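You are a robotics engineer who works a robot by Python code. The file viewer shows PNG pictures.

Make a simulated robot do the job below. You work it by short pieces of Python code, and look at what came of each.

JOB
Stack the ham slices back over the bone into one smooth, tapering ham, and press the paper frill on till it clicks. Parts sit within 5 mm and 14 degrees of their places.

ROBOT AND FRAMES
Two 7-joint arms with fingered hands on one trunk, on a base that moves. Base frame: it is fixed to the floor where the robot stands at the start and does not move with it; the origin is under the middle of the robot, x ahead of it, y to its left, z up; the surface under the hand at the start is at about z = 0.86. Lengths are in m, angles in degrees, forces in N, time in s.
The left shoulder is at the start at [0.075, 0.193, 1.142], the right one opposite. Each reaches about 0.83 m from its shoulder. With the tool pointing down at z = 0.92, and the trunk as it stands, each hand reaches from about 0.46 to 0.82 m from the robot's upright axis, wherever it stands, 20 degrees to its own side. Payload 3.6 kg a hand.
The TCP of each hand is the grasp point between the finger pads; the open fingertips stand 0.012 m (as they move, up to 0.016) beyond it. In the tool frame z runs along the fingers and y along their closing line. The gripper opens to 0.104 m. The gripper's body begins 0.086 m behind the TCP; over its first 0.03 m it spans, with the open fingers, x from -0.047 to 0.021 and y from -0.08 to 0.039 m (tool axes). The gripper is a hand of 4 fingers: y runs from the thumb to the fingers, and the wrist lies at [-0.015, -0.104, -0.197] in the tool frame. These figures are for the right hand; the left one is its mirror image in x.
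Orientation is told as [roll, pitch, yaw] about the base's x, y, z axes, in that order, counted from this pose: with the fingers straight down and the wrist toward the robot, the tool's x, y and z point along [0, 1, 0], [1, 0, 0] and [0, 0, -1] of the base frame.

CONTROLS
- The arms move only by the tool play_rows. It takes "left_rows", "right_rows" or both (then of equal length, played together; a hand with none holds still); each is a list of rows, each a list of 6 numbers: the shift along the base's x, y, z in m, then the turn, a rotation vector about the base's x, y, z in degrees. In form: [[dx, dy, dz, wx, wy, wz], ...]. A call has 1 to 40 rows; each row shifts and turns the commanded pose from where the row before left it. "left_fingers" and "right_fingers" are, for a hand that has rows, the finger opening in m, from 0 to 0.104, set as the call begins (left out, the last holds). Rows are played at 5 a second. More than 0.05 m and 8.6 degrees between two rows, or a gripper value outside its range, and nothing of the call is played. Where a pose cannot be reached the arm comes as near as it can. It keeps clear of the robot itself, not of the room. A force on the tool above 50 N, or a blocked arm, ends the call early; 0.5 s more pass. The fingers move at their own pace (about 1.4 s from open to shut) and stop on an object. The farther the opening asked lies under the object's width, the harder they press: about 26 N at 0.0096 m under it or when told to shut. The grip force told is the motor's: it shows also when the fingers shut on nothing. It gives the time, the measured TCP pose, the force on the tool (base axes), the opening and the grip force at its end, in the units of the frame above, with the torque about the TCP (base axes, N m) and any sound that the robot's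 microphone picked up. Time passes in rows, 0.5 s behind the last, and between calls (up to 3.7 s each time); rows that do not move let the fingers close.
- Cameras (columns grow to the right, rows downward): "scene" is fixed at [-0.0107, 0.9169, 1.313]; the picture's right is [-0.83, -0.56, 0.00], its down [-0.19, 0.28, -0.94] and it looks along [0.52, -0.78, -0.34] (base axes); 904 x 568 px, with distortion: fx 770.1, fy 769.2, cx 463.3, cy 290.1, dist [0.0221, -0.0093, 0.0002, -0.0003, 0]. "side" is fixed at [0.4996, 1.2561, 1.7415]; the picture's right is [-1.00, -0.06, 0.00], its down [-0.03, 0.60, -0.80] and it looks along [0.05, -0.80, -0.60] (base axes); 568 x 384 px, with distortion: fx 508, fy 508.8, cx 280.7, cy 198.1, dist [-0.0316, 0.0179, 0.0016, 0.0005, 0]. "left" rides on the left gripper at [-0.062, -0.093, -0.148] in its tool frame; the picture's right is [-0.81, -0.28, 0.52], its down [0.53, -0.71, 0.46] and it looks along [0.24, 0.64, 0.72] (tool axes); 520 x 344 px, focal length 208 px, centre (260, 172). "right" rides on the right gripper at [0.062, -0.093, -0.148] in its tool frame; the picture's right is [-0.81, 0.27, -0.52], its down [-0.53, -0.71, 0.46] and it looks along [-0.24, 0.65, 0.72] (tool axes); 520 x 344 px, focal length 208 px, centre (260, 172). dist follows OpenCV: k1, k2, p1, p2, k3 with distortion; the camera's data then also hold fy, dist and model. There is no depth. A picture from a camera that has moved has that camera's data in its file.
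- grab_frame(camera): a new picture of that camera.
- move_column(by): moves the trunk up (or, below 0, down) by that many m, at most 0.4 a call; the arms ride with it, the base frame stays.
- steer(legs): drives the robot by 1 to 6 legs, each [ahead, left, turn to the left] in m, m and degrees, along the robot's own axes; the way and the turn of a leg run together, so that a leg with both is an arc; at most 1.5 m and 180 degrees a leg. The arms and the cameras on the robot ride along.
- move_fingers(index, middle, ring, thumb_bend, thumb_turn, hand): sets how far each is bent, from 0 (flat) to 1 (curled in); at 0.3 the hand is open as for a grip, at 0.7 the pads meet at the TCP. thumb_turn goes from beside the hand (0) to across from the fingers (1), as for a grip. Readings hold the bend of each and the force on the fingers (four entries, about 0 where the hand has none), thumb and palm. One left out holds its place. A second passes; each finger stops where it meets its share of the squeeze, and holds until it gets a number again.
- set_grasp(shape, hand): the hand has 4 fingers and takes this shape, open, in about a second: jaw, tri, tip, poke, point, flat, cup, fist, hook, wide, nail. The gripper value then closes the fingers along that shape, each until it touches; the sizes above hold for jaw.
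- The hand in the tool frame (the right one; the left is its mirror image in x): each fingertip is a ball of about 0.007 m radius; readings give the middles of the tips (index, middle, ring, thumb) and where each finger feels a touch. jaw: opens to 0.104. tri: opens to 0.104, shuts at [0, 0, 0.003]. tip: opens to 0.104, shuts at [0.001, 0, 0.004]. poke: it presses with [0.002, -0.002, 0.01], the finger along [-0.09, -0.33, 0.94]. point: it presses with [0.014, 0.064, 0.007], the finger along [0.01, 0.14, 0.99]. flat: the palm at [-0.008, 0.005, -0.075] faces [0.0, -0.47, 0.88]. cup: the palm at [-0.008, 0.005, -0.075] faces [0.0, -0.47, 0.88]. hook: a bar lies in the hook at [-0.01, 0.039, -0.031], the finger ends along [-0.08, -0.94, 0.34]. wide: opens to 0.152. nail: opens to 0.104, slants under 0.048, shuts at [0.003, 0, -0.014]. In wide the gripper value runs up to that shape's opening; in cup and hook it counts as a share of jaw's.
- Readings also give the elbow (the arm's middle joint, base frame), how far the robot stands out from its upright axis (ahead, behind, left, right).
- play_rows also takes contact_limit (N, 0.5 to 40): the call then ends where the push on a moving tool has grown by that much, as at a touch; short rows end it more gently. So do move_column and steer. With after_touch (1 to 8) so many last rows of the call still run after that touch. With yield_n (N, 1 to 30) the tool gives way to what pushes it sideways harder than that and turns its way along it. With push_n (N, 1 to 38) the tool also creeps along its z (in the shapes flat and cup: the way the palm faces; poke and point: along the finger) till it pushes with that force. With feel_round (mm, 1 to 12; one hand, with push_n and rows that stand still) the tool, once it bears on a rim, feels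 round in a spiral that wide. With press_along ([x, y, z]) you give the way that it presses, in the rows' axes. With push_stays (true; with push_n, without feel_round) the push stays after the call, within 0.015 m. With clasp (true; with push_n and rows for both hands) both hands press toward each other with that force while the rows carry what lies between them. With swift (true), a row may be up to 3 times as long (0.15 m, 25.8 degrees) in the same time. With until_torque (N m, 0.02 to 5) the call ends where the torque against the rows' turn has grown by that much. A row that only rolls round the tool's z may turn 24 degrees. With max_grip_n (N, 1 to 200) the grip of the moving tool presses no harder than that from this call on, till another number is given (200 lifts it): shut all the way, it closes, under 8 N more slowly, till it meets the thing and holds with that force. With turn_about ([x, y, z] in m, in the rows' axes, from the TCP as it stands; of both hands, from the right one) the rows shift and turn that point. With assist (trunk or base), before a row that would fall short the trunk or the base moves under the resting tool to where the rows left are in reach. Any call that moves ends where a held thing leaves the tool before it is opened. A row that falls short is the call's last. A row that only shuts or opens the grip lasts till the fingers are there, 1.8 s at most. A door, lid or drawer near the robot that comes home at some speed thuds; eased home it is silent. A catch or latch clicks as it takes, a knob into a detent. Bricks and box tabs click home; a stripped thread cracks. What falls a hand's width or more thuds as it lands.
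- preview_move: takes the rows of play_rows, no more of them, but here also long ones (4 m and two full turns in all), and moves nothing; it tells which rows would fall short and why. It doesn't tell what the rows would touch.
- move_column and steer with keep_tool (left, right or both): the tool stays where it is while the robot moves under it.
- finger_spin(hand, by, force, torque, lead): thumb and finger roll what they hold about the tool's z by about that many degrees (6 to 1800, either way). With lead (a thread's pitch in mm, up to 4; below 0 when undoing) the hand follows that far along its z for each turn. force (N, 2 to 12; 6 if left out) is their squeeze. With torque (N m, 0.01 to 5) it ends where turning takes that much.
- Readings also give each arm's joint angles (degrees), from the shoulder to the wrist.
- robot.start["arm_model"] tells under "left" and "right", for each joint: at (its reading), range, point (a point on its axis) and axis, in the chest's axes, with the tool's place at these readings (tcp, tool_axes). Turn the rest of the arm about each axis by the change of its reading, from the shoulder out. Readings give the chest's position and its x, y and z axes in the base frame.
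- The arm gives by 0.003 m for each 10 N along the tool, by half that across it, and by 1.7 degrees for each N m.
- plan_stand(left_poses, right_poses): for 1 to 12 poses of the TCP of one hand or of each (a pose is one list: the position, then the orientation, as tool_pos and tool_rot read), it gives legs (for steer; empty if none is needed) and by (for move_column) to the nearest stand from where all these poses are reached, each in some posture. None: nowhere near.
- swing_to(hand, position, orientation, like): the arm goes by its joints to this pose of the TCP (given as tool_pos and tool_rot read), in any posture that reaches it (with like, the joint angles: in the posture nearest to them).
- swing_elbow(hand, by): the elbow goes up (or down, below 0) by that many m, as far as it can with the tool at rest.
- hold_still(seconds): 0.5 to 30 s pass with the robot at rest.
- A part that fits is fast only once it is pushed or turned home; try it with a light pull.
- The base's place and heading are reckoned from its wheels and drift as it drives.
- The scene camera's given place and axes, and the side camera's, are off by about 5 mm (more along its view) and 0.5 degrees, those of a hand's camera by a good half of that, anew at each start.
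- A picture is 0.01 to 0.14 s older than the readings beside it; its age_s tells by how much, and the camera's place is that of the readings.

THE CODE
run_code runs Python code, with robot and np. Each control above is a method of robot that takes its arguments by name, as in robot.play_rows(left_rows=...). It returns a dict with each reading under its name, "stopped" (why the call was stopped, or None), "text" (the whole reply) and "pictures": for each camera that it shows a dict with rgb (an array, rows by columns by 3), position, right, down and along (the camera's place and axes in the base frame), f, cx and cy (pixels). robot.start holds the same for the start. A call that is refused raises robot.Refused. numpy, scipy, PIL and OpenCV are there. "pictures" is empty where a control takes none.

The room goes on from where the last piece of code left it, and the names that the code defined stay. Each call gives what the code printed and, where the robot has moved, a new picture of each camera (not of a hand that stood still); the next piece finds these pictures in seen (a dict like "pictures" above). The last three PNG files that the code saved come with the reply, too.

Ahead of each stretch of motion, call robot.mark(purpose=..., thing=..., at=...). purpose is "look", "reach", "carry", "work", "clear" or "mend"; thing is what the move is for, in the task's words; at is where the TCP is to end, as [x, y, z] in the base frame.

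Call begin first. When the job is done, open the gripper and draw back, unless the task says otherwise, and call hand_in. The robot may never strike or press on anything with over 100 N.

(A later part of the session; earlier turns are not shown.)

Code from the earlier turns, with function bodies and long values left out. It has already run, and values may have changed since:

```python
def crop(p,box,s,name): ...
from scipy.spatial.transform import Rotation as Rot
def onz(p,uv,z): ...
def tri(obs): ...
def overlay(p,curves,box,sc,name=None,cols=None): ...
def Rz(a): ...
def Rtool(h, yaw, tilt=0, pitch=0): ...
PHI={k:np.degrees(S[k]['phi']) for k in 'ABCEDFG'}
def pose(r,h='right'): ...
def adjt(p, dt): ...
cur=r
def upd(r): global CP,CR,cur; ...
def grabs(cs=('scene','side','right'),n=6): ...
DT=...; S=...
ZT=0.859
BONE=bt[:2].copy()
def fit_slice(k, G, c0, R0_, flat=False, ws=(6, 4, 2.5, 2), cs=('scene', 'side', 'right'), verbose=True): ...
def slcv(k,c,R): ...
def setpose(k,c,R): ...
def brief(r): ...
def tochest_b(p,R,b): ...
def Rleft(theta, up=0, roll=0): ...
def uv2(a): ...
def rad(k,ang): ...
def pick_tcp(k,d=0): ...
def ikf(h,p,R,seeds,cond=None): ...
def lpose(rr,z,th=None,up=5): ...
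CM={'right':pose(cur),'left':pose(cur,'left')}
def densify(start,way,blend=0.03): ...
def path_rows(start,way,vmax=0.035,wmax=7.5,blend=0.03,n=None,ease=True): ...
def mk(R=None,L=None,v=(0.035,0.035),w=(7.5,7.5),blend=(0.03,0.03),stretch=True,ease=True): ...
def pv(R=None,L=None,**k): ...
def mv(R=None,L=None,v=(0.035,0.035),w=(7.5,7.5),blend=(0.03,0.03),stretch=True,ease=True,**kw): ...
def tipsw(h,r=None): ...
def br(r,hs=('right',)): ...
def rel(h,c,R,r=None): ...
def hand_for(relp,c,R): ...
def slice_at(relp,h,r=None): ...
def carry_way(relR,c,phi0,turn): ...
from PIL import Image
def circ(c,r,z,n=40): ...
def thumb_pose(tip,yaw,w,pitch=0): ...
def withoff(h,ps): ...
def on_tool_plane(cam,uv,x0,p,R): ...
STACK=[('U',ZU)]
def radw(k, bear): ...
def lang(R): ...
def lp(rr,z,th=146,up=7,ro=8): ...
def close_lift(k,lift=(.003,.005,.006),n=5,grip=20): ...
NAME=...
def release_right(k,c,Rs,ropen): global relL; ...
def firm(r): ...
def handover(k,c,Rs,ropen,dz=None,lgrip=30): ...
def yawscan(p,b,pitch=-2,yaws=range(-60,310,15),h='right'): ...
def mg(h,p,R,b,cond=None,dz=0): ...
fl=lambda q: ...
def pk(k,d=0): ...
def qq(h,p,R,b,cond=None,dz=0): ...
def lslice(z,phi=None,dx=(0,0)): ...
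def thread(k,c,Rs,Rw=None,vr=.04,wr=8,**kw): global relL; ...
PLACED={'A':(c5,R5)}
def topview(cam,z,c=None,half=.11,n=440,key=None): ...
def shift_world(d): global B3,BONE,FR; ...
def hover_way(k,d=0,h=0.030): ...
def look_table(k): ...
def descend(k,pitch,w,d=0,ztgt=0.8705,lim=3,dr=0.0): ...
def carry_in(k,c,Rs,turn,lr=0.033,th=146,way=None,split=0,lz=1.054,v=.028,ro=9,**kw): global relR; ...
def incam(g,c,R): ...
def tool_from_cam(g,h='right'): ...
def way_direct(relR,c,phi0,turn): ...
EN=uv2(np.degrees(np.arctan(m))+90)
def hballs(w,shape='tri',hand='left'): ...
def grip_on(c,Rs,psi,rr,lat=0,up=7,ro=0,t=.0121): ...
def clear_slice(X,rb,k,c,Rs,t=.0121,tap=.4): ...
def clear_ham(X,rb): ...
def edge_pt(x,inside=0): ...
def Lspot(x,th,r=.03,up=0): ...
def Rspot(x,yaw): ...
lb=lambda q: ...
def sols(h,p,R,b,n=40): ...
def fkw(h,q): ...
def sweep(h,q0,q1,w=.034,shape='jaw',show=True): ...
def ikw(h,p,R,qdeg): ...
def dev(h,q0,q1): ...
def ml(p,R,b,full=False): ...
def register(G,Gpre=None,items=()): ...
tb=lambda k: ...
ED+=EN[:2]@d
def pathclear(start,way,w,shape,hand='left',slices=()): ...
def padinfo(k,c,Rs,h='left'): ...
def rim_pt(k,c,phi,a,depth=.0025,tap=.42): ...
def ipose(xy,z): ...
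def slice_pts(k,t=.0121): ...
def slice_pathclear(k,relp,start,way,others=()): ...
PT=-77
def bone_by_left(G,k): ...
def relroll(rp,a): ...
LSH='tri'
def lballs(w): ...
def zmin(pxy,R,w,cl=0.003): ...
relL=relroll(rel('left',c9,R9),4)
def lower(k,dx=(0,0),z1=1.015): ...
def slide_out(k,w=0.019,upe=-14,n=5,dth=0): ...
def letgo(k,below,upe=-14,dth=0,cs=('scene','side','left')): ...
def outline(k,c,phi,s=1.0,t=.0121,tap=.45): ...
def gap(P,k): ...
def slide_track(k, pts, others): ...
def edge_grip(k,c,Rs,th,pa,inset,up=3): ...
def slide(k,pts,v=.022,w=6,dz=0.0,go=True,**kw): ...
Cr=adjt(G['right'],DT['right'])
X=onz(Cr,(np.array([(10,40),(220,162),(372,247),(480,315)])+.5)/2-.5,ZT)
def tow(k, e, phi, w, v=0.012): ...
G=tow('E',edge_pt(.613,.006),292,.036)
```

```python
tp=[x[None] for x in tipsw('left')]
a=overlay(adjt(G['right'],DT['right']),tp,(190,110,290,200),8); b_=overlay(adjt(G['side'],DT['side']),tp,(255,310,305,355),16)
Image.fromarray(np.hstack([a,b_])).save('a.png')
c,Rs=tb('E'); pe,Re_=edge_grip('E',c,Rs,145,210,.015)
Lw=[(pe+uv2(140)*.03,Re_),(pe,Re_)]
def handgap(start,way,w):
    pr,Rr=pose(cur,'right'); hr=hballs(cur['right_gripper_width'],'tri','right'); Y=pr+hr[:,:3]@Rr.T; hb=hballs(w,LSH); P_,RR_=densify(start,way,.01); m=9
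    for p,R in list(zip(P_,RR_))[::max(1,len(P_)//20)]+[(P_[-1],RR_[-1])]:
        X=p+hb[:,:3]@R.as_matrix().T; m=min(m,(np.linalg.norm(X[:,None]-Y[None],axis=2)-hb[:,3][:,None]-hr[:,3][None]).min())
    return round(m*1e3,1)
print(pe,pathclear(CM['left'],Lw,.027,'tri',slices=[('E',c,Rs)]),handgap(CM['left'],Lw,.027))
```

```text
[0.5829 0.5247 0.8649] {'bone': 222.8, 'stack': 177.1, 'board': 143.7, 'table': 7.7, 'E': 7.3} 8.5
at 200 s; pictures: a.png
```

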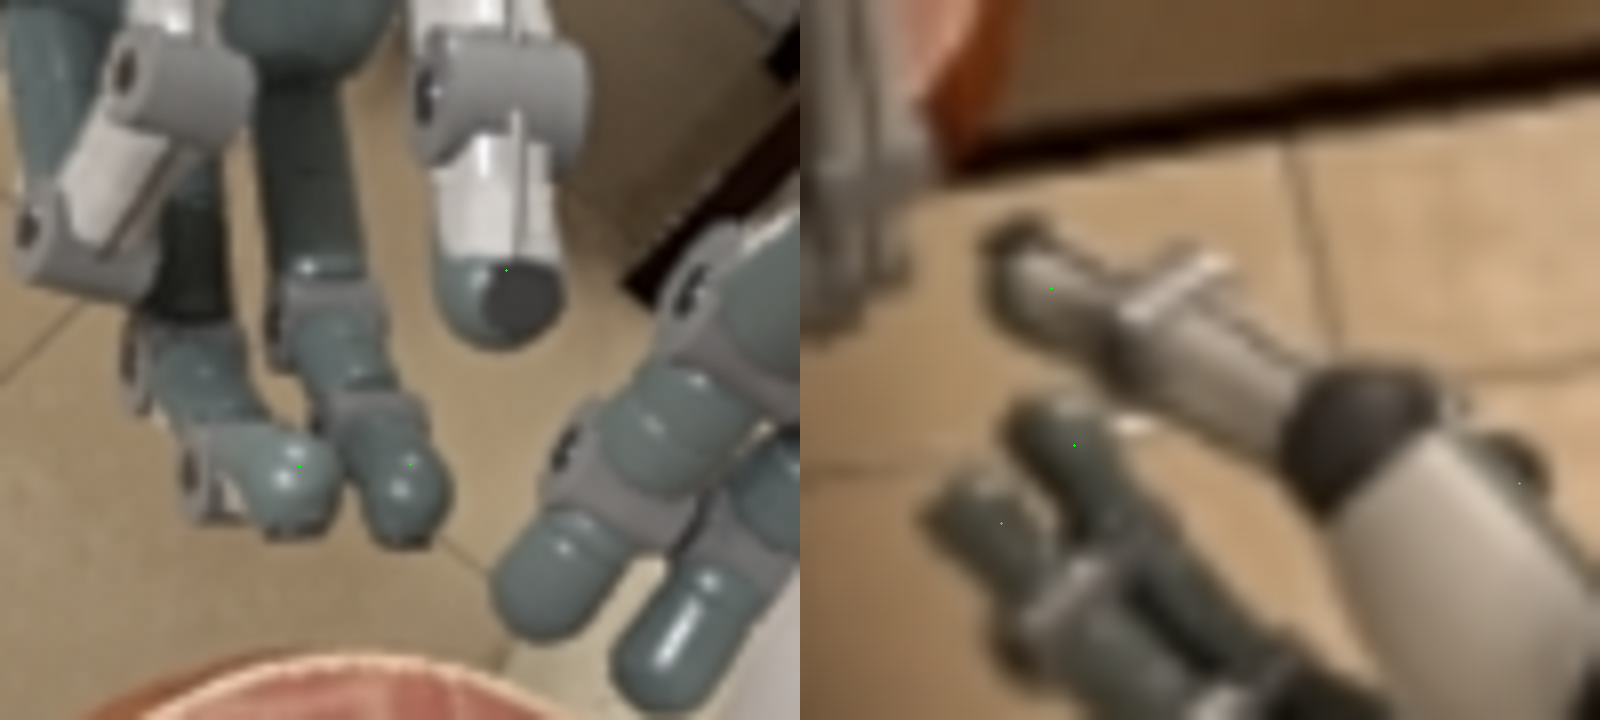

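```python
Cs={c_:adjt(G[c_],DT[c_]) for c_ in G}; T=tipsw('left'); offs=[]
for i,u1,u2 in ((3,(497,287),(232,272)),(1,(287,483),(255,432)),(0,(403,490),(178,512))):
    X,res=tri([(Cs['right'],(np.array(u1)+.5)/8-.5+[190,110]),(Cs['side'],(np.array(u2)+.5)/16-.5+[255,310])]); offs.append(X-T[i]); print(np.round((X-T[i])*1e3,1),res)
o=np.mean(offs,0); o=np.clip(o,-.003,.003)*.8; print(o)
Lw=withoff('left',[(pe+uv2(140)*.03-o,Re_),(pe-o,Re_)])
robot.mark(purpose='reach',thing=NAME['E'],at=[float(v) for v in Lw[-1][0]])
r=mv(L=Lw,v=(.02,.012),w=(7,7),blend=(.03,.01),contact_limit=3); br(r,('left',))
G=grabs(('scene','side','right','left'),3); padinfo('E',c,Rs)
overlay(adjt(G['right'],DT['right']),slcv('E',c,Rs)+[x[None] for x in tipsw('left')],(130,120,330,300),5,'a.png'); crop(G['scene'],(100,410,280,568),5,'b.png')
```

```text
[ 1.8 -2.8 -0.3] [array([0.6, 0.6]), array([ 0.4, -0. ])]
[ 1.8 -2.6 -0.7] [array([0.7, 0.6]), array([ 0.4, -0. ])]
[ 2.7 -2.7 -1.4] [array([0.4, 0.4]), array([ 0.3, -0. ])]
[ 0.0017 -0.0022 -0.0006]
t 203.1 stopped None
L [0.5801, 0.5262, 0.8654] [-173.3, 86.9, -28.3] F [-0.3, 0.4, -0.6]  T [0.04, -0.02, -0.05]
  w 0.0263 grip 0.2 ff [0.0, 0.0, 0.0, 0.1, 0.1, 0.0] tips [[-7.9, 20.4, 3.0], [8.6, 21.3, 3.9], [25.4, -6.8, -56.4], [0.4, -21.8, 3.2]]
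  tip z [0.8452 0.8443 0.869  0.8873] elbow [0.1362, 0.5351, 1.0035] q [92.1, 12.7, -64.1, 47.6, -71.6, 53.6, -69.6]
   index angle 198 r 37.1 inside top rim 11.5 n -25.9
   middle angle 224 r 35.9 inside top rim 12.4 n -26.8
   ring angle 226 r 99.9 inside top rim -51.6 n -2.1
   thumb angle 212 r 38.1 inside top rim 10.4 n 16.2
   hand in slice frame (psi,up,roll) [-148.1    3.1    0.4]
at 203 s; pictures: scene, left, side, a.png, b.png
```

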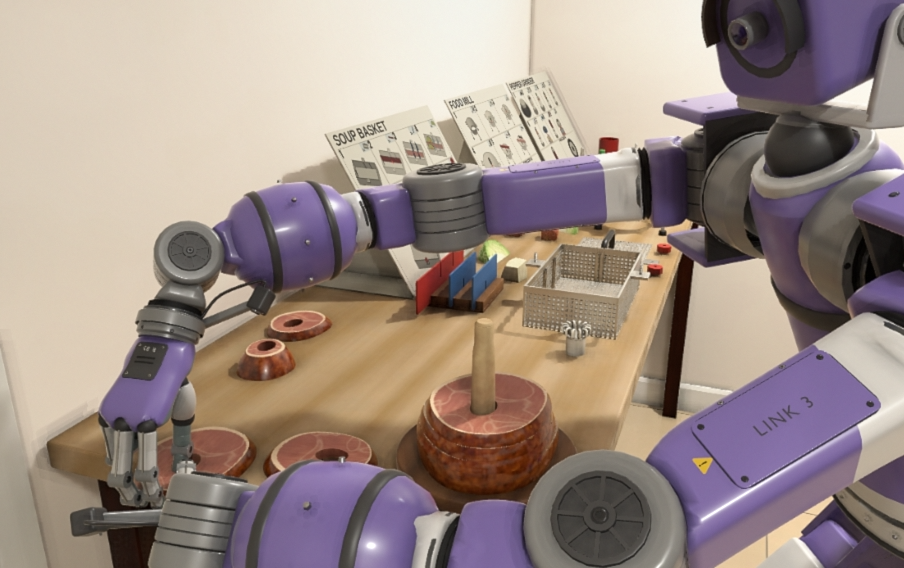

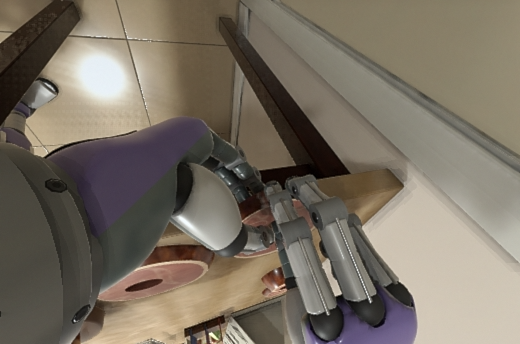

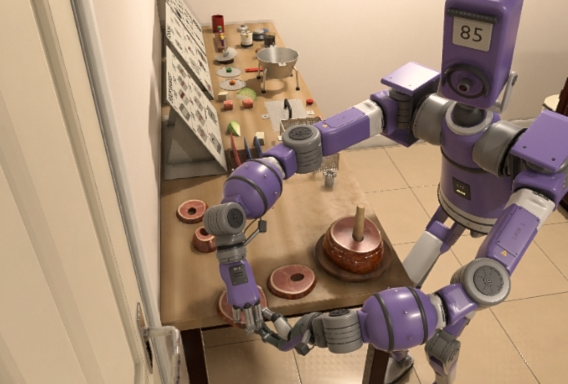

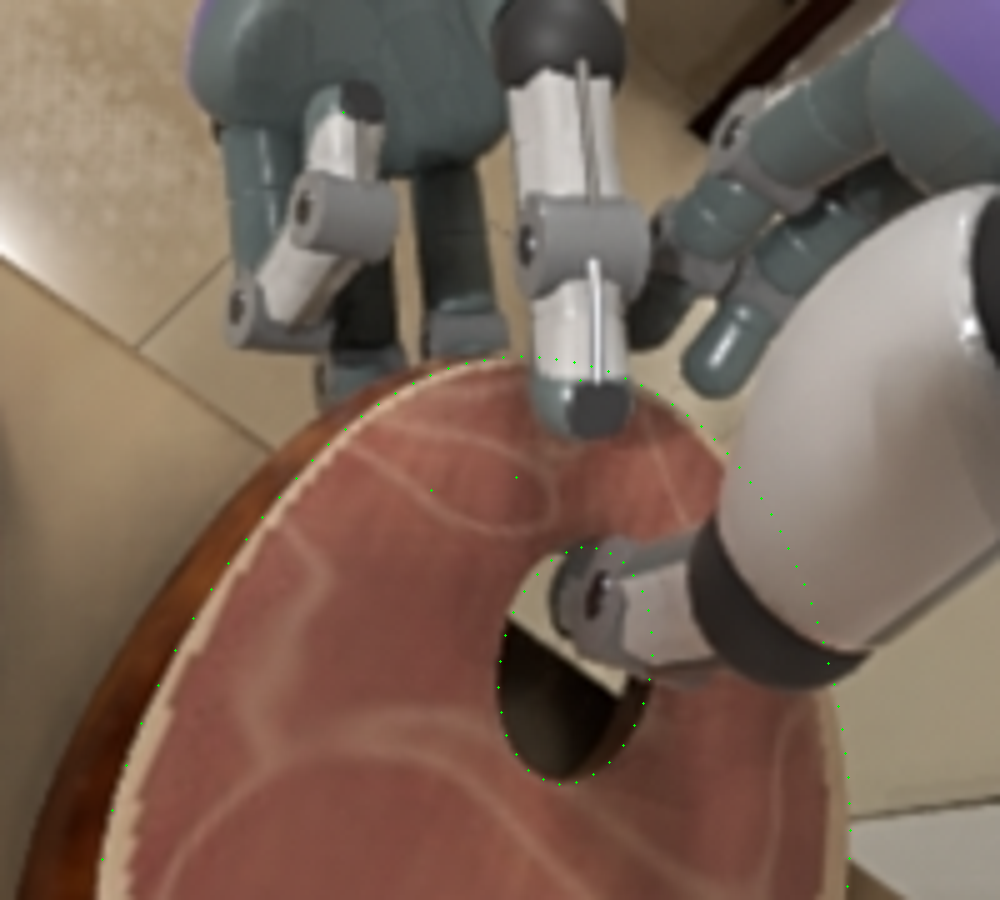

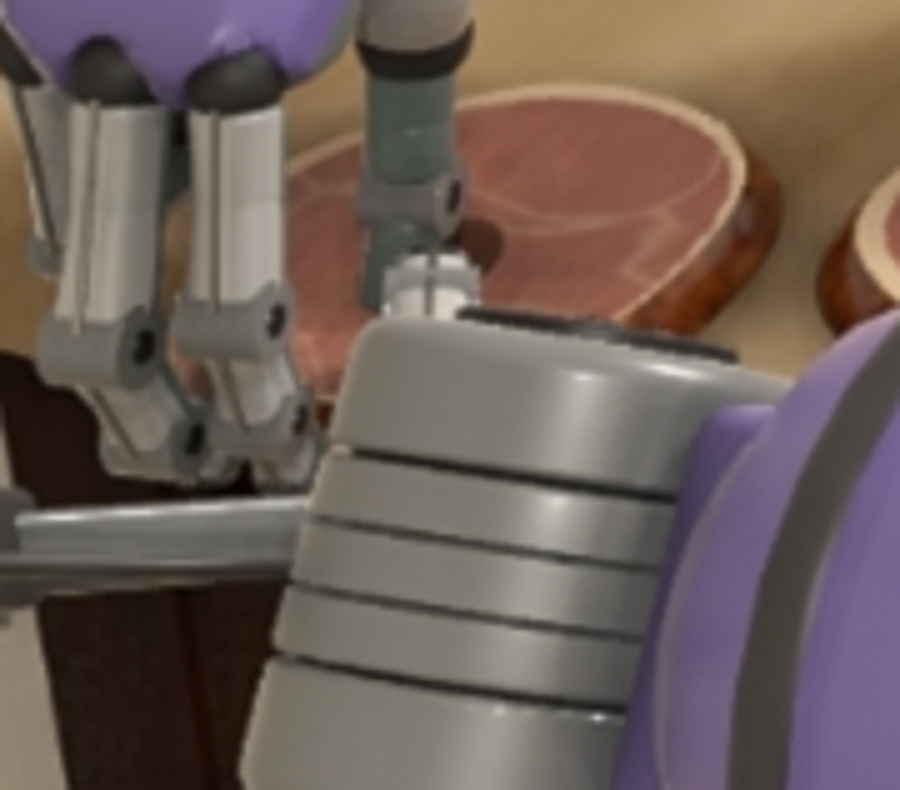

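```python
def take(k,grip=18,dz=0.0,adv=0.001):
    global relL
    th=lang(CM['left'][1])[0]; d=-uv2(th)*adv+[0,0,dz]
    robot.mark(purpose='reach',thing=NAME[k],at=[float(v) for v in CM['left'][0]+d])
    r=upd(robot.play_rows(left_rows=[[float(x) for x in d]+[0,0,0]]+[[0]*6]*5,left_fingers=0.0,max_grip_n=grip)); CM['left']=(CM['left'][0]+d,CM['left'][1]); br(r,('left',))
    if not(r['left_finger forces'][4]>.5*grip and r['left_gripper_width']>.004): print('not firm'); return
    p,R=CM['right']; back=-R[:,1]*.004; back[2]=0
    Rw=[(p+back+[0,0,.002],R),(p+back+[0,0,.02],R),(p+back*3+[0,0,.05],R)]
    robot.mark(purpose='clear',thing=NAME[k],at=[float(v) for v in Rw[-1][0]])
    r=mv(R=Rw,v=(.014,.03),blend=(.002,.02)); br(r,('right','left'))
    G=grabs(('scene','side','right','left'),3)
    c,Rs=fit_slice(k,G,*tb(k),cs=('right','side','scene'),ws=(8,6,4,2.5,2)); c2,R2=fit_slice(k,G,c,Rs,cs=('left',)); padinfo(k,c2,R2)
    overlay(adjt(G['right'],DT['right']),slcv(k,c,Rs),(130,120,330,320),5,'a.png'); overlay(adjt(G['left'],DT['left']),slcv(k,c2,R2),(180,140,380,300),5,'b.png')
    return c,Rs,c2,R2
out=take('E')
```

```text
t 205.3 stopped None
L [0.5823, 0.525, 0.8667] [-173.2, 87.1, -28.2] F [0.3, 0.3, -0.2] [0.0, 0.44, 0.14] T [0.03, 0.03, 0.0]
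  w 0.0043 grip 18.3 ff [10.7, 8.2, 0.1, 0.1, 17.7, 0.0] tips [[-8.6, 8.5, 5.5], [8.5, 8.1, 4.1], [25.3, -5.4, -64.7], [-0.1, -11.3, 2.6]]
  touch [[-9.0, 4.3, 6.0], [8.7, 5.0, 4.0], None, [0.1, -7.9, 2.4]]
  tip z [0.8585 0.8588 0.8687 0.8781] elbow [0.1357, 0.5344, 1.0043] q [92.3, 12.4, -64.1, 47.1, -71.6, 53.6, -69.6]
t 206.7 stopped None
R [0.6037, 0.5292, 0.9224] [-0.1, -1.3, 111.6] F [0.1, 0.3, -1.0]  T [0.02, -0.02, 0.03]
  w 0.035 grip 0.0 ff [0.0, 0.0, 0.0, 0.1, 0.0, 0.1] tips [[8.8, 24.8, 4.0], [-8.5, 24.1, 3.6], [-25.4, -6.9, -56.3], [-0.2, -26.0, 3.1]]
  tip z [0.9189 0.9194 0.9786 0.9187] elbow [0.5097, 0.185, 1.1251] q [117.4, 20.8, -87.9, 41.3, 117.6, -63.8, -54.3]
L [0.5824, 0.5246, 0.8665] [-173.6, 87.1, -28.8] F [-0.2, 0.4, 0.2]  T [0.01, 0.05, -0.03]
  w 0.0043 grip 18.0 ff [10.3, 8.5, 0.1, 0.0, 17.7, 0.1] tips [[-8.6, 8.5, 5.5], [8.5, 8.1, 4.1], [24.8, -3.8, -66.1], [1.4, -12.5, 4.1]]
  touch [[-7.6, 4.4, 5.1], [9.0, 4.6, 3.1], None, [0.2, -7.6, 3.3]]
  tip z [0.8583 0.8586 0.8668 0.8792] elbow [0.1377, 0.5312, 1.0045] q [92.1, 12.1, -64.1, 46.7, -71.5, 53.6, -70.0]
E hole [0.6114 0.5035 0.8729] roll/pitch/phi [  1.    1.1 -69.2] n 266 med 0.29 inl 0.87
E hole [0.6122 0.5012 0.8729] roll/pitch/phi [  1.2  -0.1 -74. ] n 92 med 0.24 inl 0.98
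   index angle 201 r 33.8 inside top rim 14.7 n -14.3
   middle angle 230 r 34.2 inside top rim 14.0 n -13.8
   ring angle 231 r 106.6 inside top rim -58.4 n -4.2
   thumb angle 218 r 34.3 inside top rim 14.1 n 6.8
   hand in slice frame (psi,up,roll) [-141.1    2.1   -0.5]
at 207 s; pictures: scene, right, left, side, a.png, b.png
```

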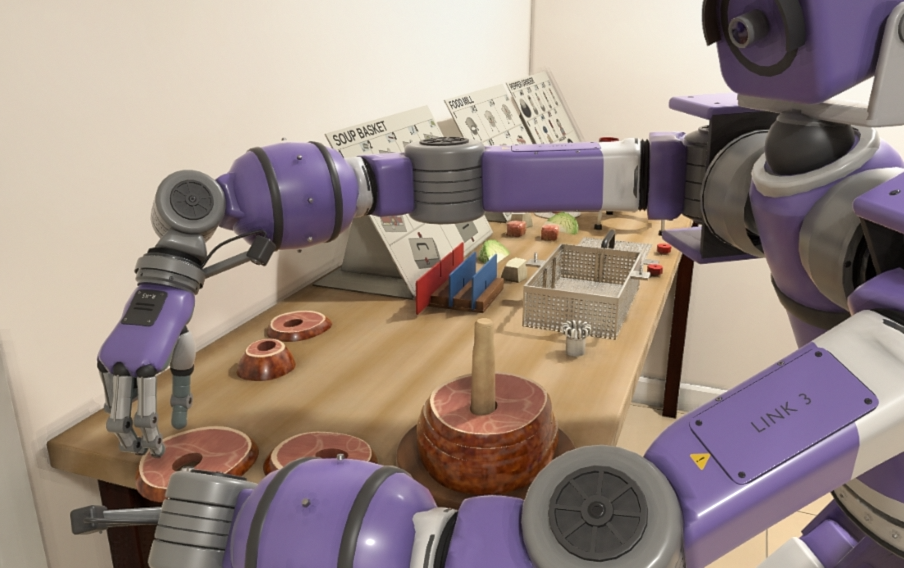

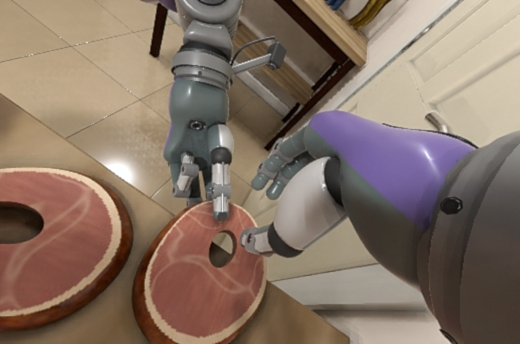

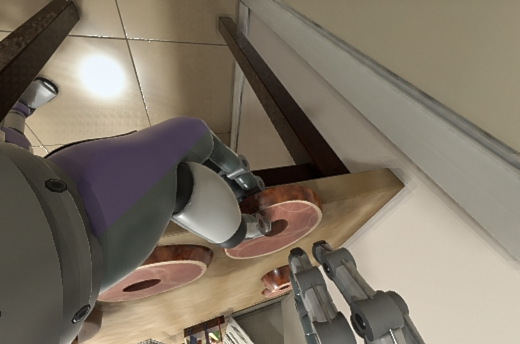

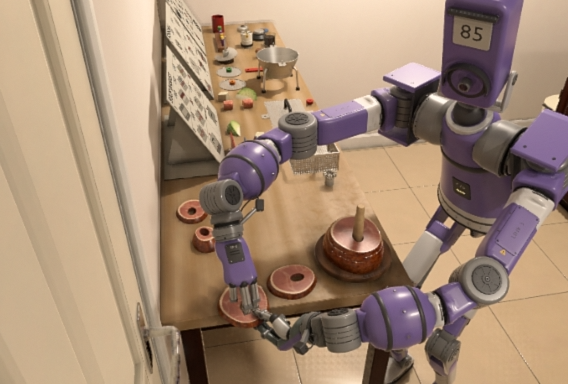

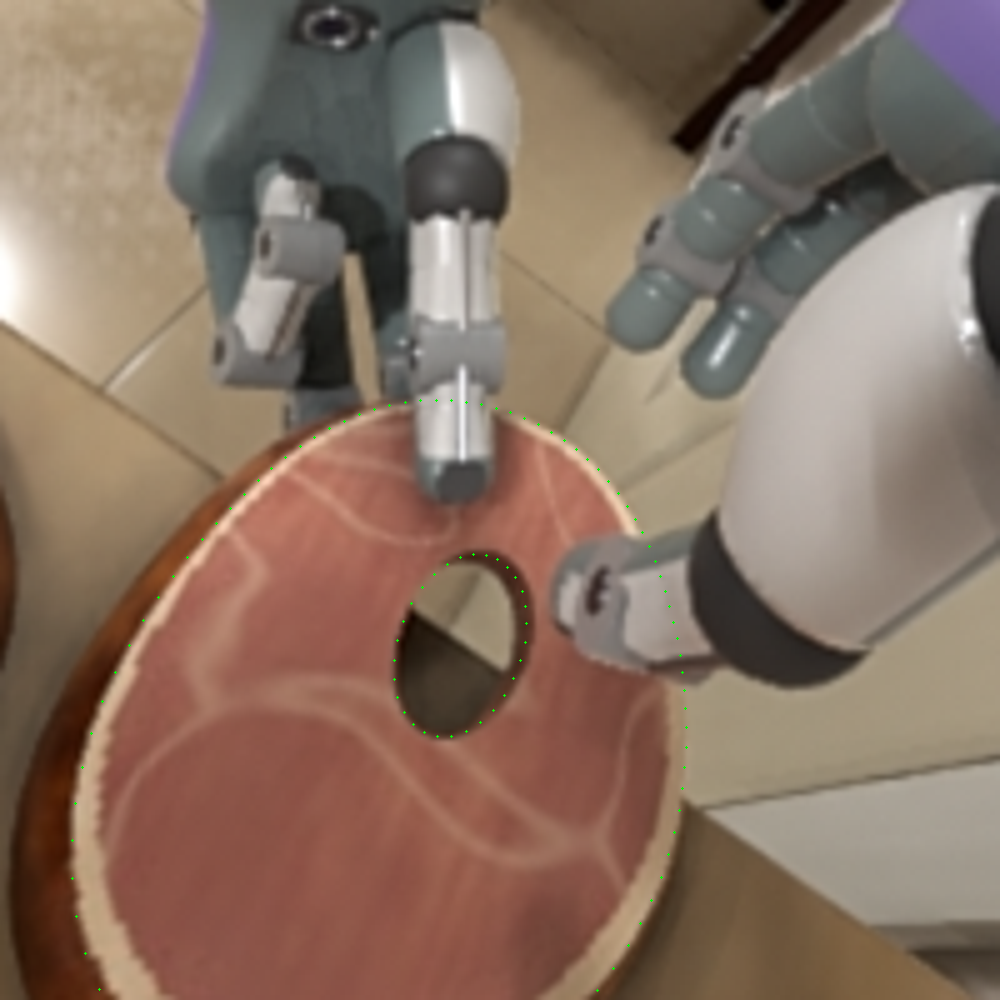

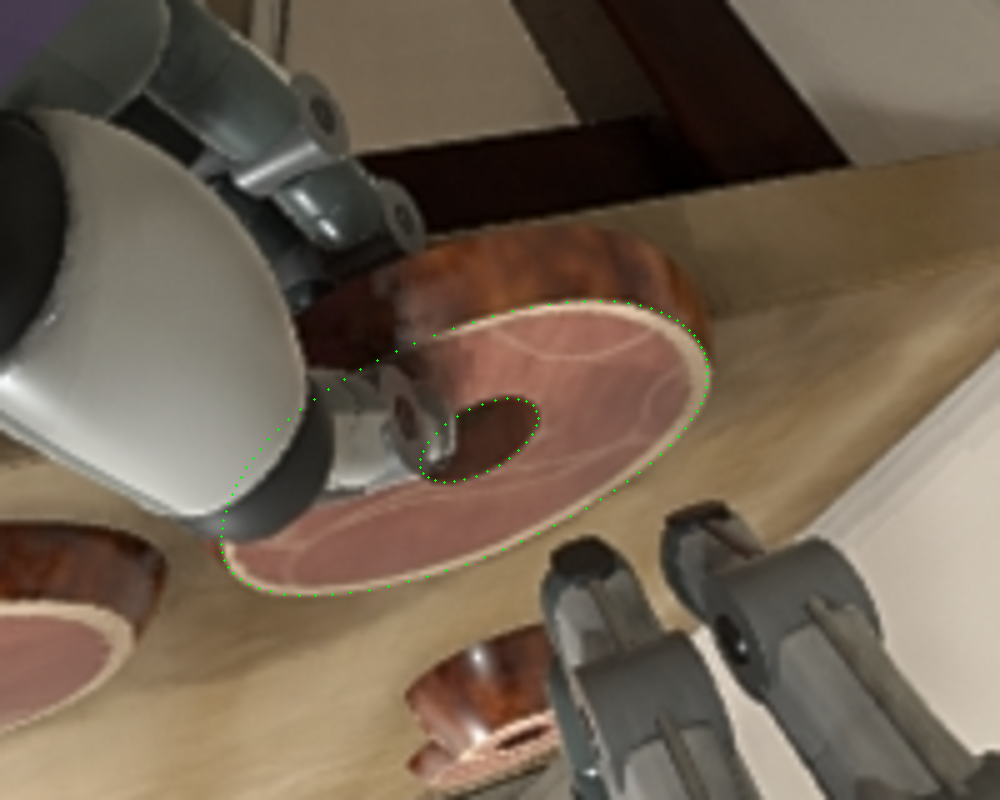

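```python
def poses_of(start,rows):
    p,R=start; out=[]
    for x in rows: p=p+np.array(x[:3]); R=Rot.from_rotvec(np.radians(x[3:])).as_matrix()@R; out.append((p,R))
    return out
def two(Rw,Lw,dR=0,dL_=0,v=(.035,.028),w=(7,6),blend=(.04,.04)):
    z=[[0.]*6]; rr=z*dR+mk(R=Rw,v=v,w=w,blend=blend)['right_rows']; ll=z*dL_+mk(L=Lw,v=v,w=w,blend=blend)['left_rows']; n=max(len(rr),len(ll))
    return rr+z*(n-len(rr)),ll+z*(n-len(ll))
def mutual(rr,ll,wr,wl,k=None,rp=None):
    hr=hballs(wr,'tri','right'); hl=hballs(wl,LSH)
    if k: sp=slice_pts(k)@rp[1].T+rp[0]; hl=np.vstack([hl,np.c_[sp,np.zeros(len(sp))]])
    o=[]
    for (p,R),(q,Q) in zip(poses_of(CM['right'],rr),poses_of(CM['left'],ll)):
        X=p+hr[:,:3]@R.T; Y=q+hl[:,:3]@Q.T; o.append(round((np.linalg.norm(X[:,None]-Y[None],axis=2)-hr[:,3][:,None]-hl[:,3][None]).min()*1e3))
    return o
def to_bone(k,c,Rs,Rw,wr,dL_=3,go=True,**kw):
    global relL
    relL=rel('left',c,Rs); ph=np.degrees(np.arctan2(Rs[1,0],Rs[0,0])); e=np.array([*BONE,1.060]); d=np.linalg.norm((e-c)[:2]); f=1-.095/d
    m=c+(e-c)*f; m[2]=1.066; m0=c+(e-c)*f*.4; m0[2]=.99; Rp=Rot.from_rotvec(-np.radians(3)*np.cross([0,0,1],uv2(lang(CM['left'][1])[0]+180))).as_matrix()
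    Lw=withoff('left',[hand_for(relL,c+[0,0,.035],Rs),hand_for(relL,m0,Rp@Rz(ph+(PT-ph)*.3)),hand_for(relL,m,Rp@Rz(ph+(PT-ph)*.7)),hand_for(relL,e,Rp@Rz(PT))])
    rr,ll=two(Rw,Lw,0,dL_); print('mutual',mutual(rr,ll,wr,.007,k,relL),'slice',slice_pathclear(k,relL,CM['left'],Lw),'hand',pathclear(CM['left'],Lw,.007,LSH),'right',pathclear(CM['right'],Rw,wr,'tri','right',slices=[(kk,*tb(kk)) for kk in 'DFG' if kk!=k and kk not in PLACED]))
    t=robot.preview_move(right_rows=rr,left_rows=ll)['text']; print(len(rr),[l for l in t.split('\n') if 'fingertips' not in l])
    if 'short' in t or not go: return
    robot.mark(purpose='carry',thing=NAME[k],at=[float(v) for v in Lw[-1][0]])
    r=upd(robot.play_rows(right_rows=rr,left_rows=ll,**kw)); CM['right']=Rw[-1]; CM['left']=Lw[-1]; br(r,('left','right'))
    if r['stopped']: CM['right']=pose(r,'right'); CM['left']=pose(r,'left'); return
    return look_left(k)
def look_left(k,cs=('side','left','right','scene'),ws=(12,8,6,4,2.5,2)):
    global G
    G=grabs(('scene','side','left','right'),3)
    c,Rs=fit_slice(k,G,*slice_at(relL,'left'),cs=cs,ws=ws); c2,R2=fit_slice(k,G,c,Rs,cs=('left','side'),ws=(3,2)); padinfo(k,c,Rs)
    bt=[circ(BONE,.008,1.0316,20)]
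    overlay(adjt(G['left'],DT['left']),slcv(k,c,Rs)+bt+slcv(STACK[-1][0],*PLACED[STACK[-1][0]]),(160,80,400,344),4,'a.png'); overlay(adjt(G['right'],DT['right']),slcv(k,c,Rs)+bt,(0,0,520,344),2.5,'b.png'); overlay(adjt(G['side'],DT['side']),slcv(k,c,Rs)+bt,(300,150,440,300),6,'c.png')
    return c,Rs
S['G']['t']=.026; PT=-78.5
c,Rs,c2,R2=out
Rw=[(np.array([.665,.46,.965]),Rtool('right',122)),(np.array([.635,.34,.99]),Rtool('right',150)),(np.array([.585,.30,1.0]),Rtool('right',165))]
to_bone('E',(c+c2)/2,Rs,Rw,.036,go=False)
```

```text
mutual [36, 60, 78, 74, 52, 42, 42, 41, 42, 36, 25, 22, 31, 45, 61, 79, 98, 109] slice {'bone': 16.4, 'stack': 86.1, 'board': 114.2, 'table': 0.7} hand {'bone': 15.3, 'stack': 59.6, 'board': 94.7, 'table': 7.3} right {'bone': 160.8, 'stack': 133.3, 'board': 145.3, 'table': 55.2, 'D': 94.6, 'F': 201.8, 'G': 115.5}
18 ['every row is in reach']
at 207 s; pictures: scene, side
```

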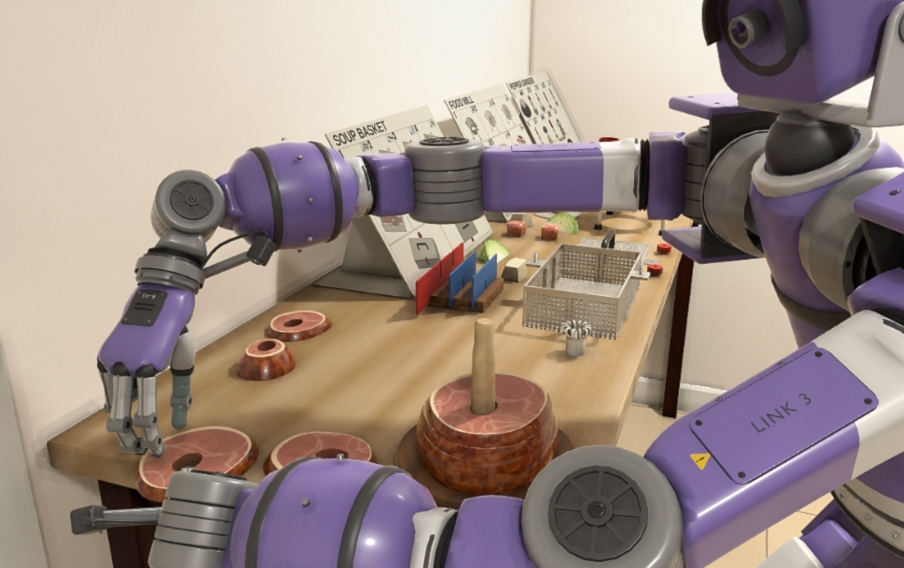

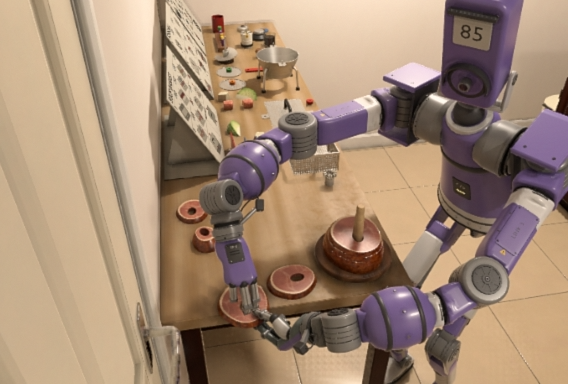

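```python
def to_bone(k,c,Rs,Rw,wr,dL_=3,go=True,**kw):
    global relL
    relL=rel('left',c,Rs); ph=np.degrees(np.arctan2(Rs[1,0],Rs[0,0])); e=np.array([*BONE,1.064]); d=np.linalg.norm((e-c)[:2]); f=1-.095/d
    m=c+(e-c)*f; m[2]=1.076; m0=c+(e-c)*f*.4; m0[2]=.99; Rp=Rot.from_rotvec(-np.radians(3)*np.cross([0,0,1],uv2(lang(CM['left'][1])[0]+180))).as_matrix()
    Lw=withoff('left',[hand_for(relL,c+[0,0,.035],Rs),hand_for(relL,m0,Rp@Rz(ph+(PT-ph)*.3)),hand_for(relL,m,Rp@Rz(ph+(PT-ph)*.7)),hand_for(relL,e,Rp@Rz(PT))])
    rr,ll=two(Rw,Lw,0,dL_); mu=mutual(rr,ll,wr,.007,k,relL); print('mutual',mu,'slice',slice_pathclear(k,relL,CM['left'],Lw),'hand',pathclear(CM['left'],Lw,.007,LSH),'right',pathclear(CM['right'],Rw,wr,'tri','right',slices=[(kk,*tb(kk)) for kk in 'DFG' if kk!=k and kk not in PLACED]),np.round(lang(Lw[-1][1]),1))
    t=robot.preview_move(right_rows=rr,left_rows=ll)['text']; print(len(rr),[l for l in t.split('\n') if 'fingertips' not in l])
    if 'short' in t or not go or min(mu[2:])<28: return
    robot.mark(purpose='carry',thing=NAME[k],at=[float(v) for v in Lw[-1][0]])
    r=upd(robot.play_rows(right_rows=rr,left_rows=ll,**kw)); CM['right']=Rw[-1]; CM['left']=Lw[-1]; br(r,('left','right'))
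    if r['stopped']: CM['right']=pose(r,'right'); CM['left']=pose(r,'left'); return
    return look_left(k)
Rw=[(np.array([.665,.46,.965]),Rtool('right',122)),(np.array([.64,.33,.99]),Rtool('right',148)),(np.array([.595,.28,1.0]),Rtool('right',162))]
out2=to_bone('E',(c+c2)/2,Rs,Rw,.036,dL_=4)
```

```text
mutual [35, 59, 76, 86, 78, 63, 64, 68, 71, 67, 53, 44, 43, 51, 64, 79, 95, 112, 122] slice {'bone': 20.9, 'stack': 89.9, 'board': 114.2, 'table': 0.7} hand {'bone': 17.7, 'stack': 63.5, 'board': 96.1, 'table': 7.3} right {'bone': 174.4, 'stack': 143.5, 'board': 153.0, 'table': 55.2, 'D': 94.6, 'F': 192.1, 'G': 110.7} [135.9   6.4  -1.3]
19 ['every row is in reach']
t 211.0 stopped None
L [0.3316, 0.3593, 1.0555] [173.0, 83.7, -51.1] F [0.5, 0.7, -0.6]  T [0.04, 0.06, 0.02]
  w 0.0041 grip 17.7 ff [9.9, 9.3, 0.0, 0.0, 17.8, 0.0] tips [[-7.3, 9.4, 5.0], [8.5, 8.1, 4.1], [24.8, -3.8, -66.1], [1.4, -12.5, 4.1]]
  touch [[-8.0, 3.4, 4.8], [9.0, 5.5, 3.8], None, [0.8, -6.7, 3.3]]
  tip z [1.0466 1.048  1.0524 1.0684] elbow [-0.0839, 0.6108, 1.0776] q [96.8, 58.1, -64.2, 136.3, -77.6, 45.2, -18.3]
R [0.595, 0.2787, 0.9991] [0.0, -0.3, 161.8] F [-1.6, -0.2, 0.6]  T [0.02, 0.02, 0.01]
  w 0.0348 grip 0.0 ff [0.0, 0.0, 0.0, 0.0, 0.1, 0.1] tips [[8.8, 24.8, 4.0], [-8.5, 24.1, 3.6], [-25.4, -6.9, -56.3], [-0.2, -26.0, 3.1]]
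  tip z [0.9952 0.9956 1.0554 0.9959] elbow [0.5477, 0.0163, 1.1509] q [122.0, 52.4, -81.9, 71.9, 125.9, -102.3, -90.7]
E hole [0.3578 0.3321 1.0643] roll/pitch/phi [  3.2  -1.6 -82.3] n 253 med 0.27 inl 0.95
E hole [0.3578 0.332  1.0643] roll/pitch/phi [  3.1  -1.9 -81.8] n 194 med 0.22 inl 0.97
   index angle 204 r 33.7 inside top rim 14.8 n -16.1
   middle angle 231 r 34.6 inside top rim 13.7 n -14.2
   ring angle 231 r 107.1 inside top rim -58.8 n -5.3
   thumb angle 218 r 34.8 inside top rim 13.6 n 6.1
   hand in slice frame (psi,up,roll) [-141.7    3.    -2.3]
at 211 s; pictures: scene, right, left, side, a.png, b.png, c.png
```

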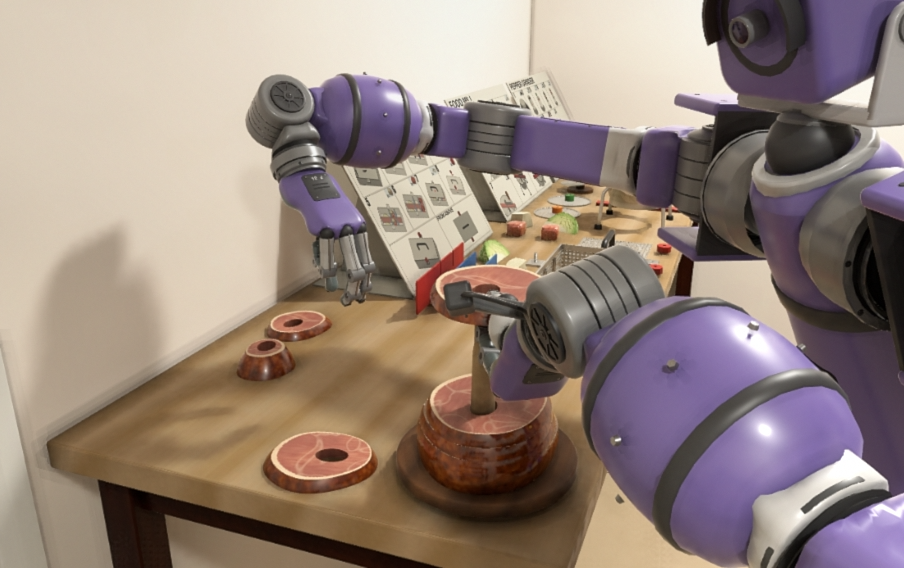

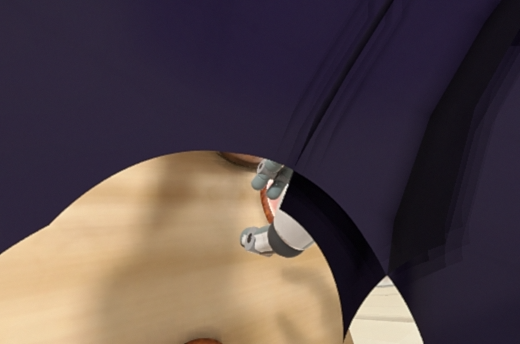

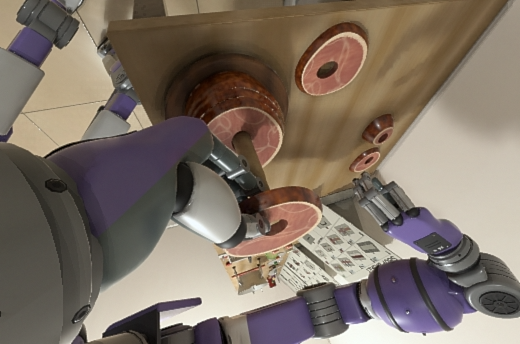

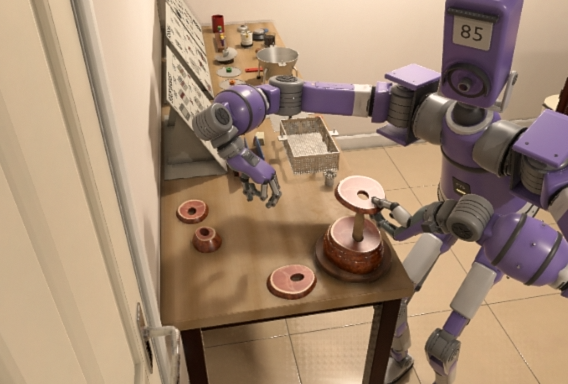

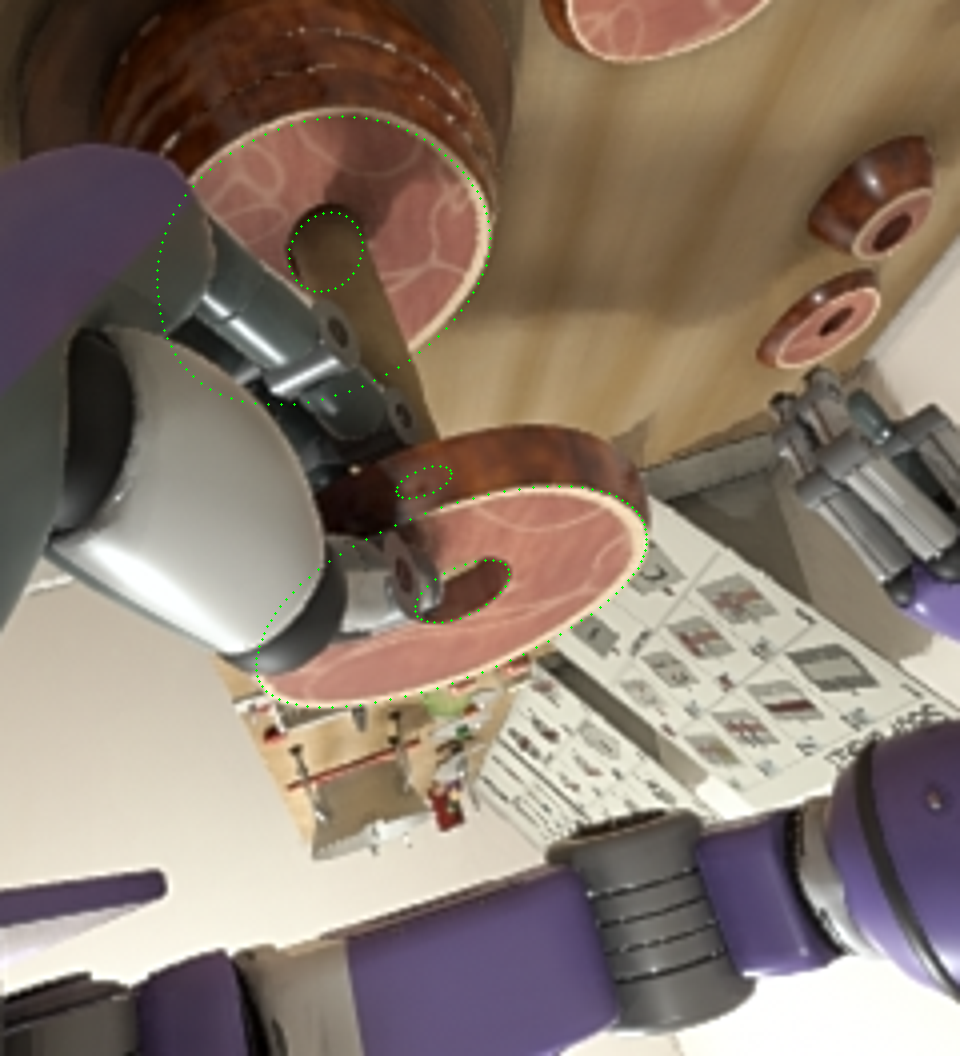

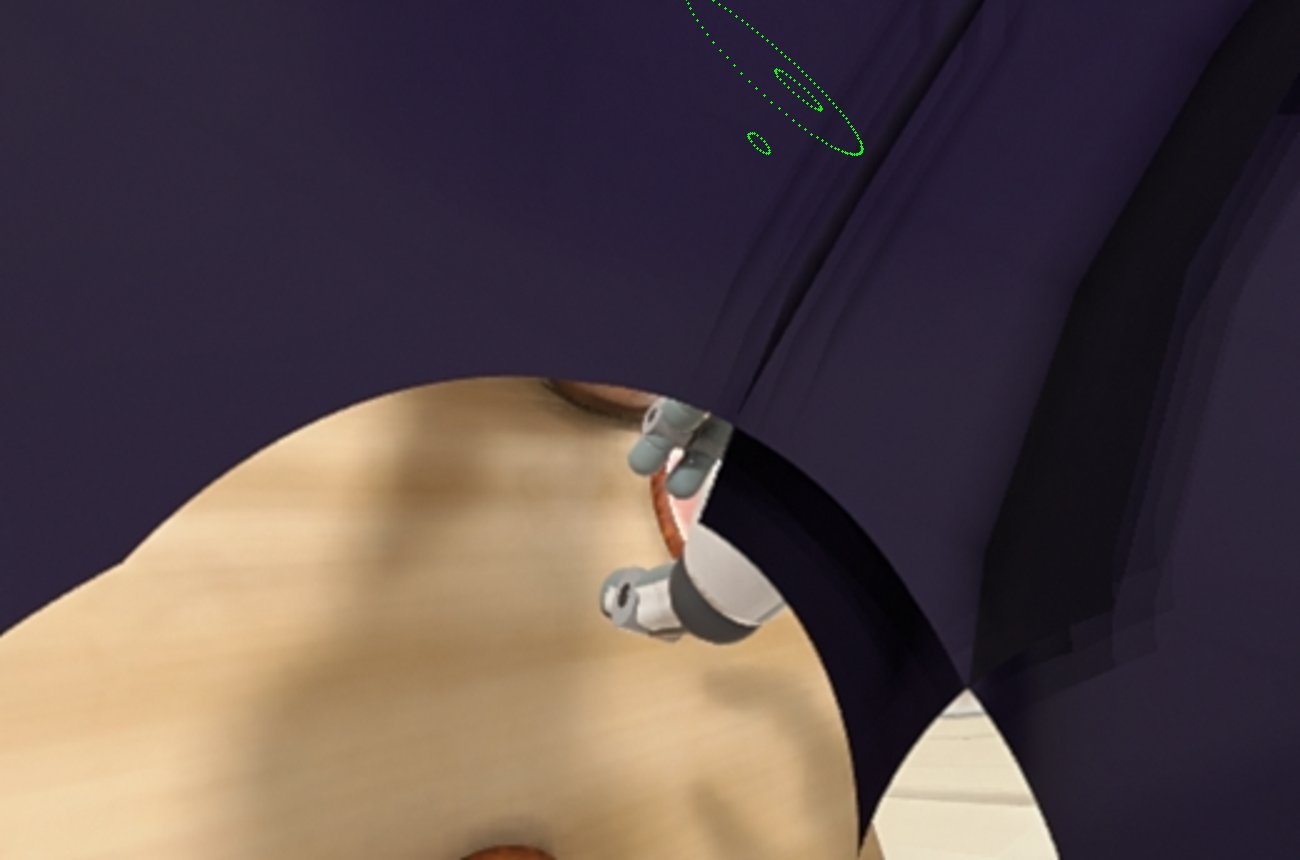

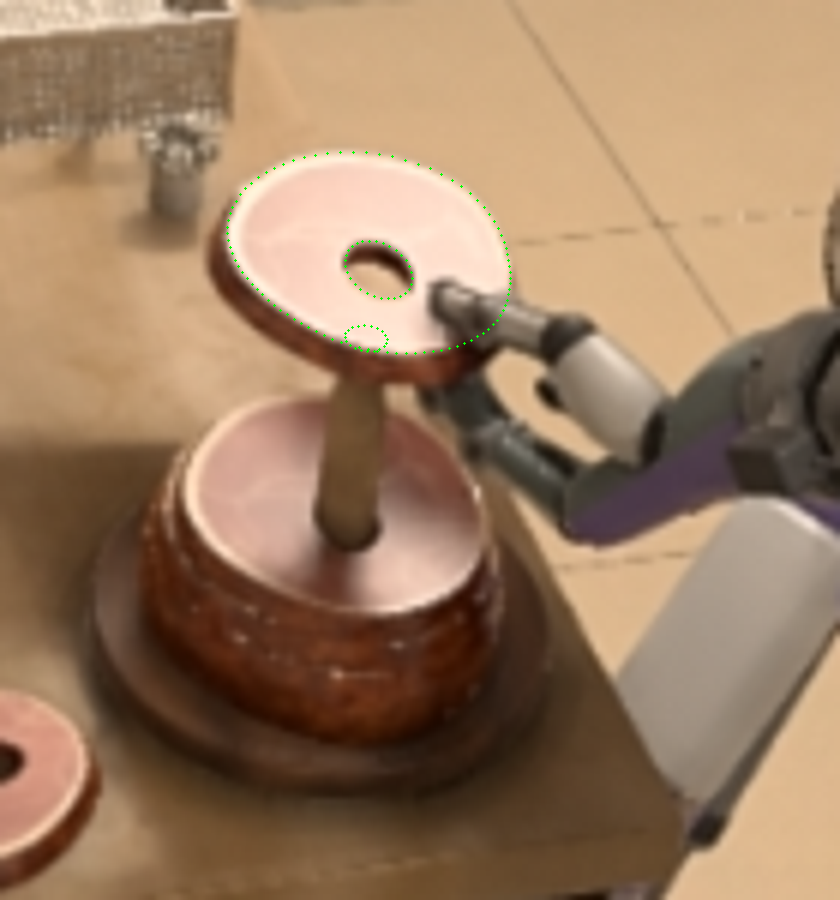

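```python
PLACED['C']=fit_slice('C',G,*PLACED['C'],flat=True,cs=('scene','side')); dL=bone_by_left(G,'C')
c,Rs=out2; relL=rel('left',c,Rs); PT=-79
def lower2(k,dx=(0,0)):
    p,R=lslice(1.0,dx=dx); zl=zmin(p,R,0.016,0.002)+(1.0-p[2]); zl=min(zl,1.028); print('release top z',round(zl,4),'gap',round(zl-.0121-STACK[-1][1],4),np.round(lang(R),1))
    Lw=withoff('left',[lslice(1.052,dx=dx),lslice(zl,dx=dx)]); print(pathclear(CM['left'],Lw,.007,LSH))
    if not pv(L=Lw,v=(.03,.008),w=(7,2.5),blend=(.03,.003)): return
    robot.mark(purpose='carry',thing=NAME[k]+' down the bone',at=[float(v) for v in Lw[-1][0]])
    r=mv(L=Lw,v=(.03,.008),w=(7,2.5),blend=(.03,.003),contact_limit=5); br(r,('left',))
    return r
r=lower2('E',dx=dL*.4)
out3=look_left('E',cs=('side','left','scene'),ws=(8,6,4,2.5,2))
```

```text
C hole [0.3577 0.333  0.94  ] roll/pitch/phi [ -0.3  -0.5 -78.2] n 193 med 0.21 inl 0.98
left cam sees stack offset [-2.   2.1] phi -77.1
release top z 0.9966 gap 0.0449 [139.3   3.   -2.3]
{'bone': 11.0, 'stack': 1.9, 'board': 63.6, 'table': 79.6}
rows 10 | ['every row is in reach']
t 214.1 stopped None
L [0.3318, 0.3584, 0.9904] [142.8, 85.9, -78.0] F [-0.2, 0.4, -0.7]  T [0.05, 0.02, 0.02]
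  w 0.0035 grip 18.5 ff [9.4, 9.5, 0.0, 0.1, 17.7, 0.1] tips [[-9.2, 7.5, 5.5], [7.1, 9.4, 4.1], [26.1, -3.6, -66.2], [1.4, -12.5, 4.1]]
  touch [[-7.5, 4.1, 5.0], [8.2, 5.8, 4.2], None, [0.2, -7.1, 3.0]]
  tip z [0.9828 0.9816 0.9913 1.0032] elbow [-0.0902, 0.6099, 1.0606] q [92.9, 58.6, -72.0, 137.2, -89.5, 41.4, -14.2]
E hole [0.3584 0.3348 0.9976] roll/pitch/phi [  2.1   1.4 -73.8] n 257 med 0.43 inl 0.82
E hole [0.3588 0.3358 0.9983] roll/pitch/phi [  1.1   0.9 -74.1] n 177 med 0.25 inl 0.89
   index angle 197 r 30.9 inside top rim 17.6 n -15.2
   middle angle 227 r 31.9 inside top rim 16.4 n -15.7
   ring angle 227 r 105.1 inside top rim -56.9 n -5.1
   thumb angle 213 r 32.2 inside top rim 16.2 n 5.6
   hand in slice frame (psi,up,roll) [-146.8    3.2   -5. ]
at 214 s; pictures: scene, left, side, a.png, b.png, c.png
```

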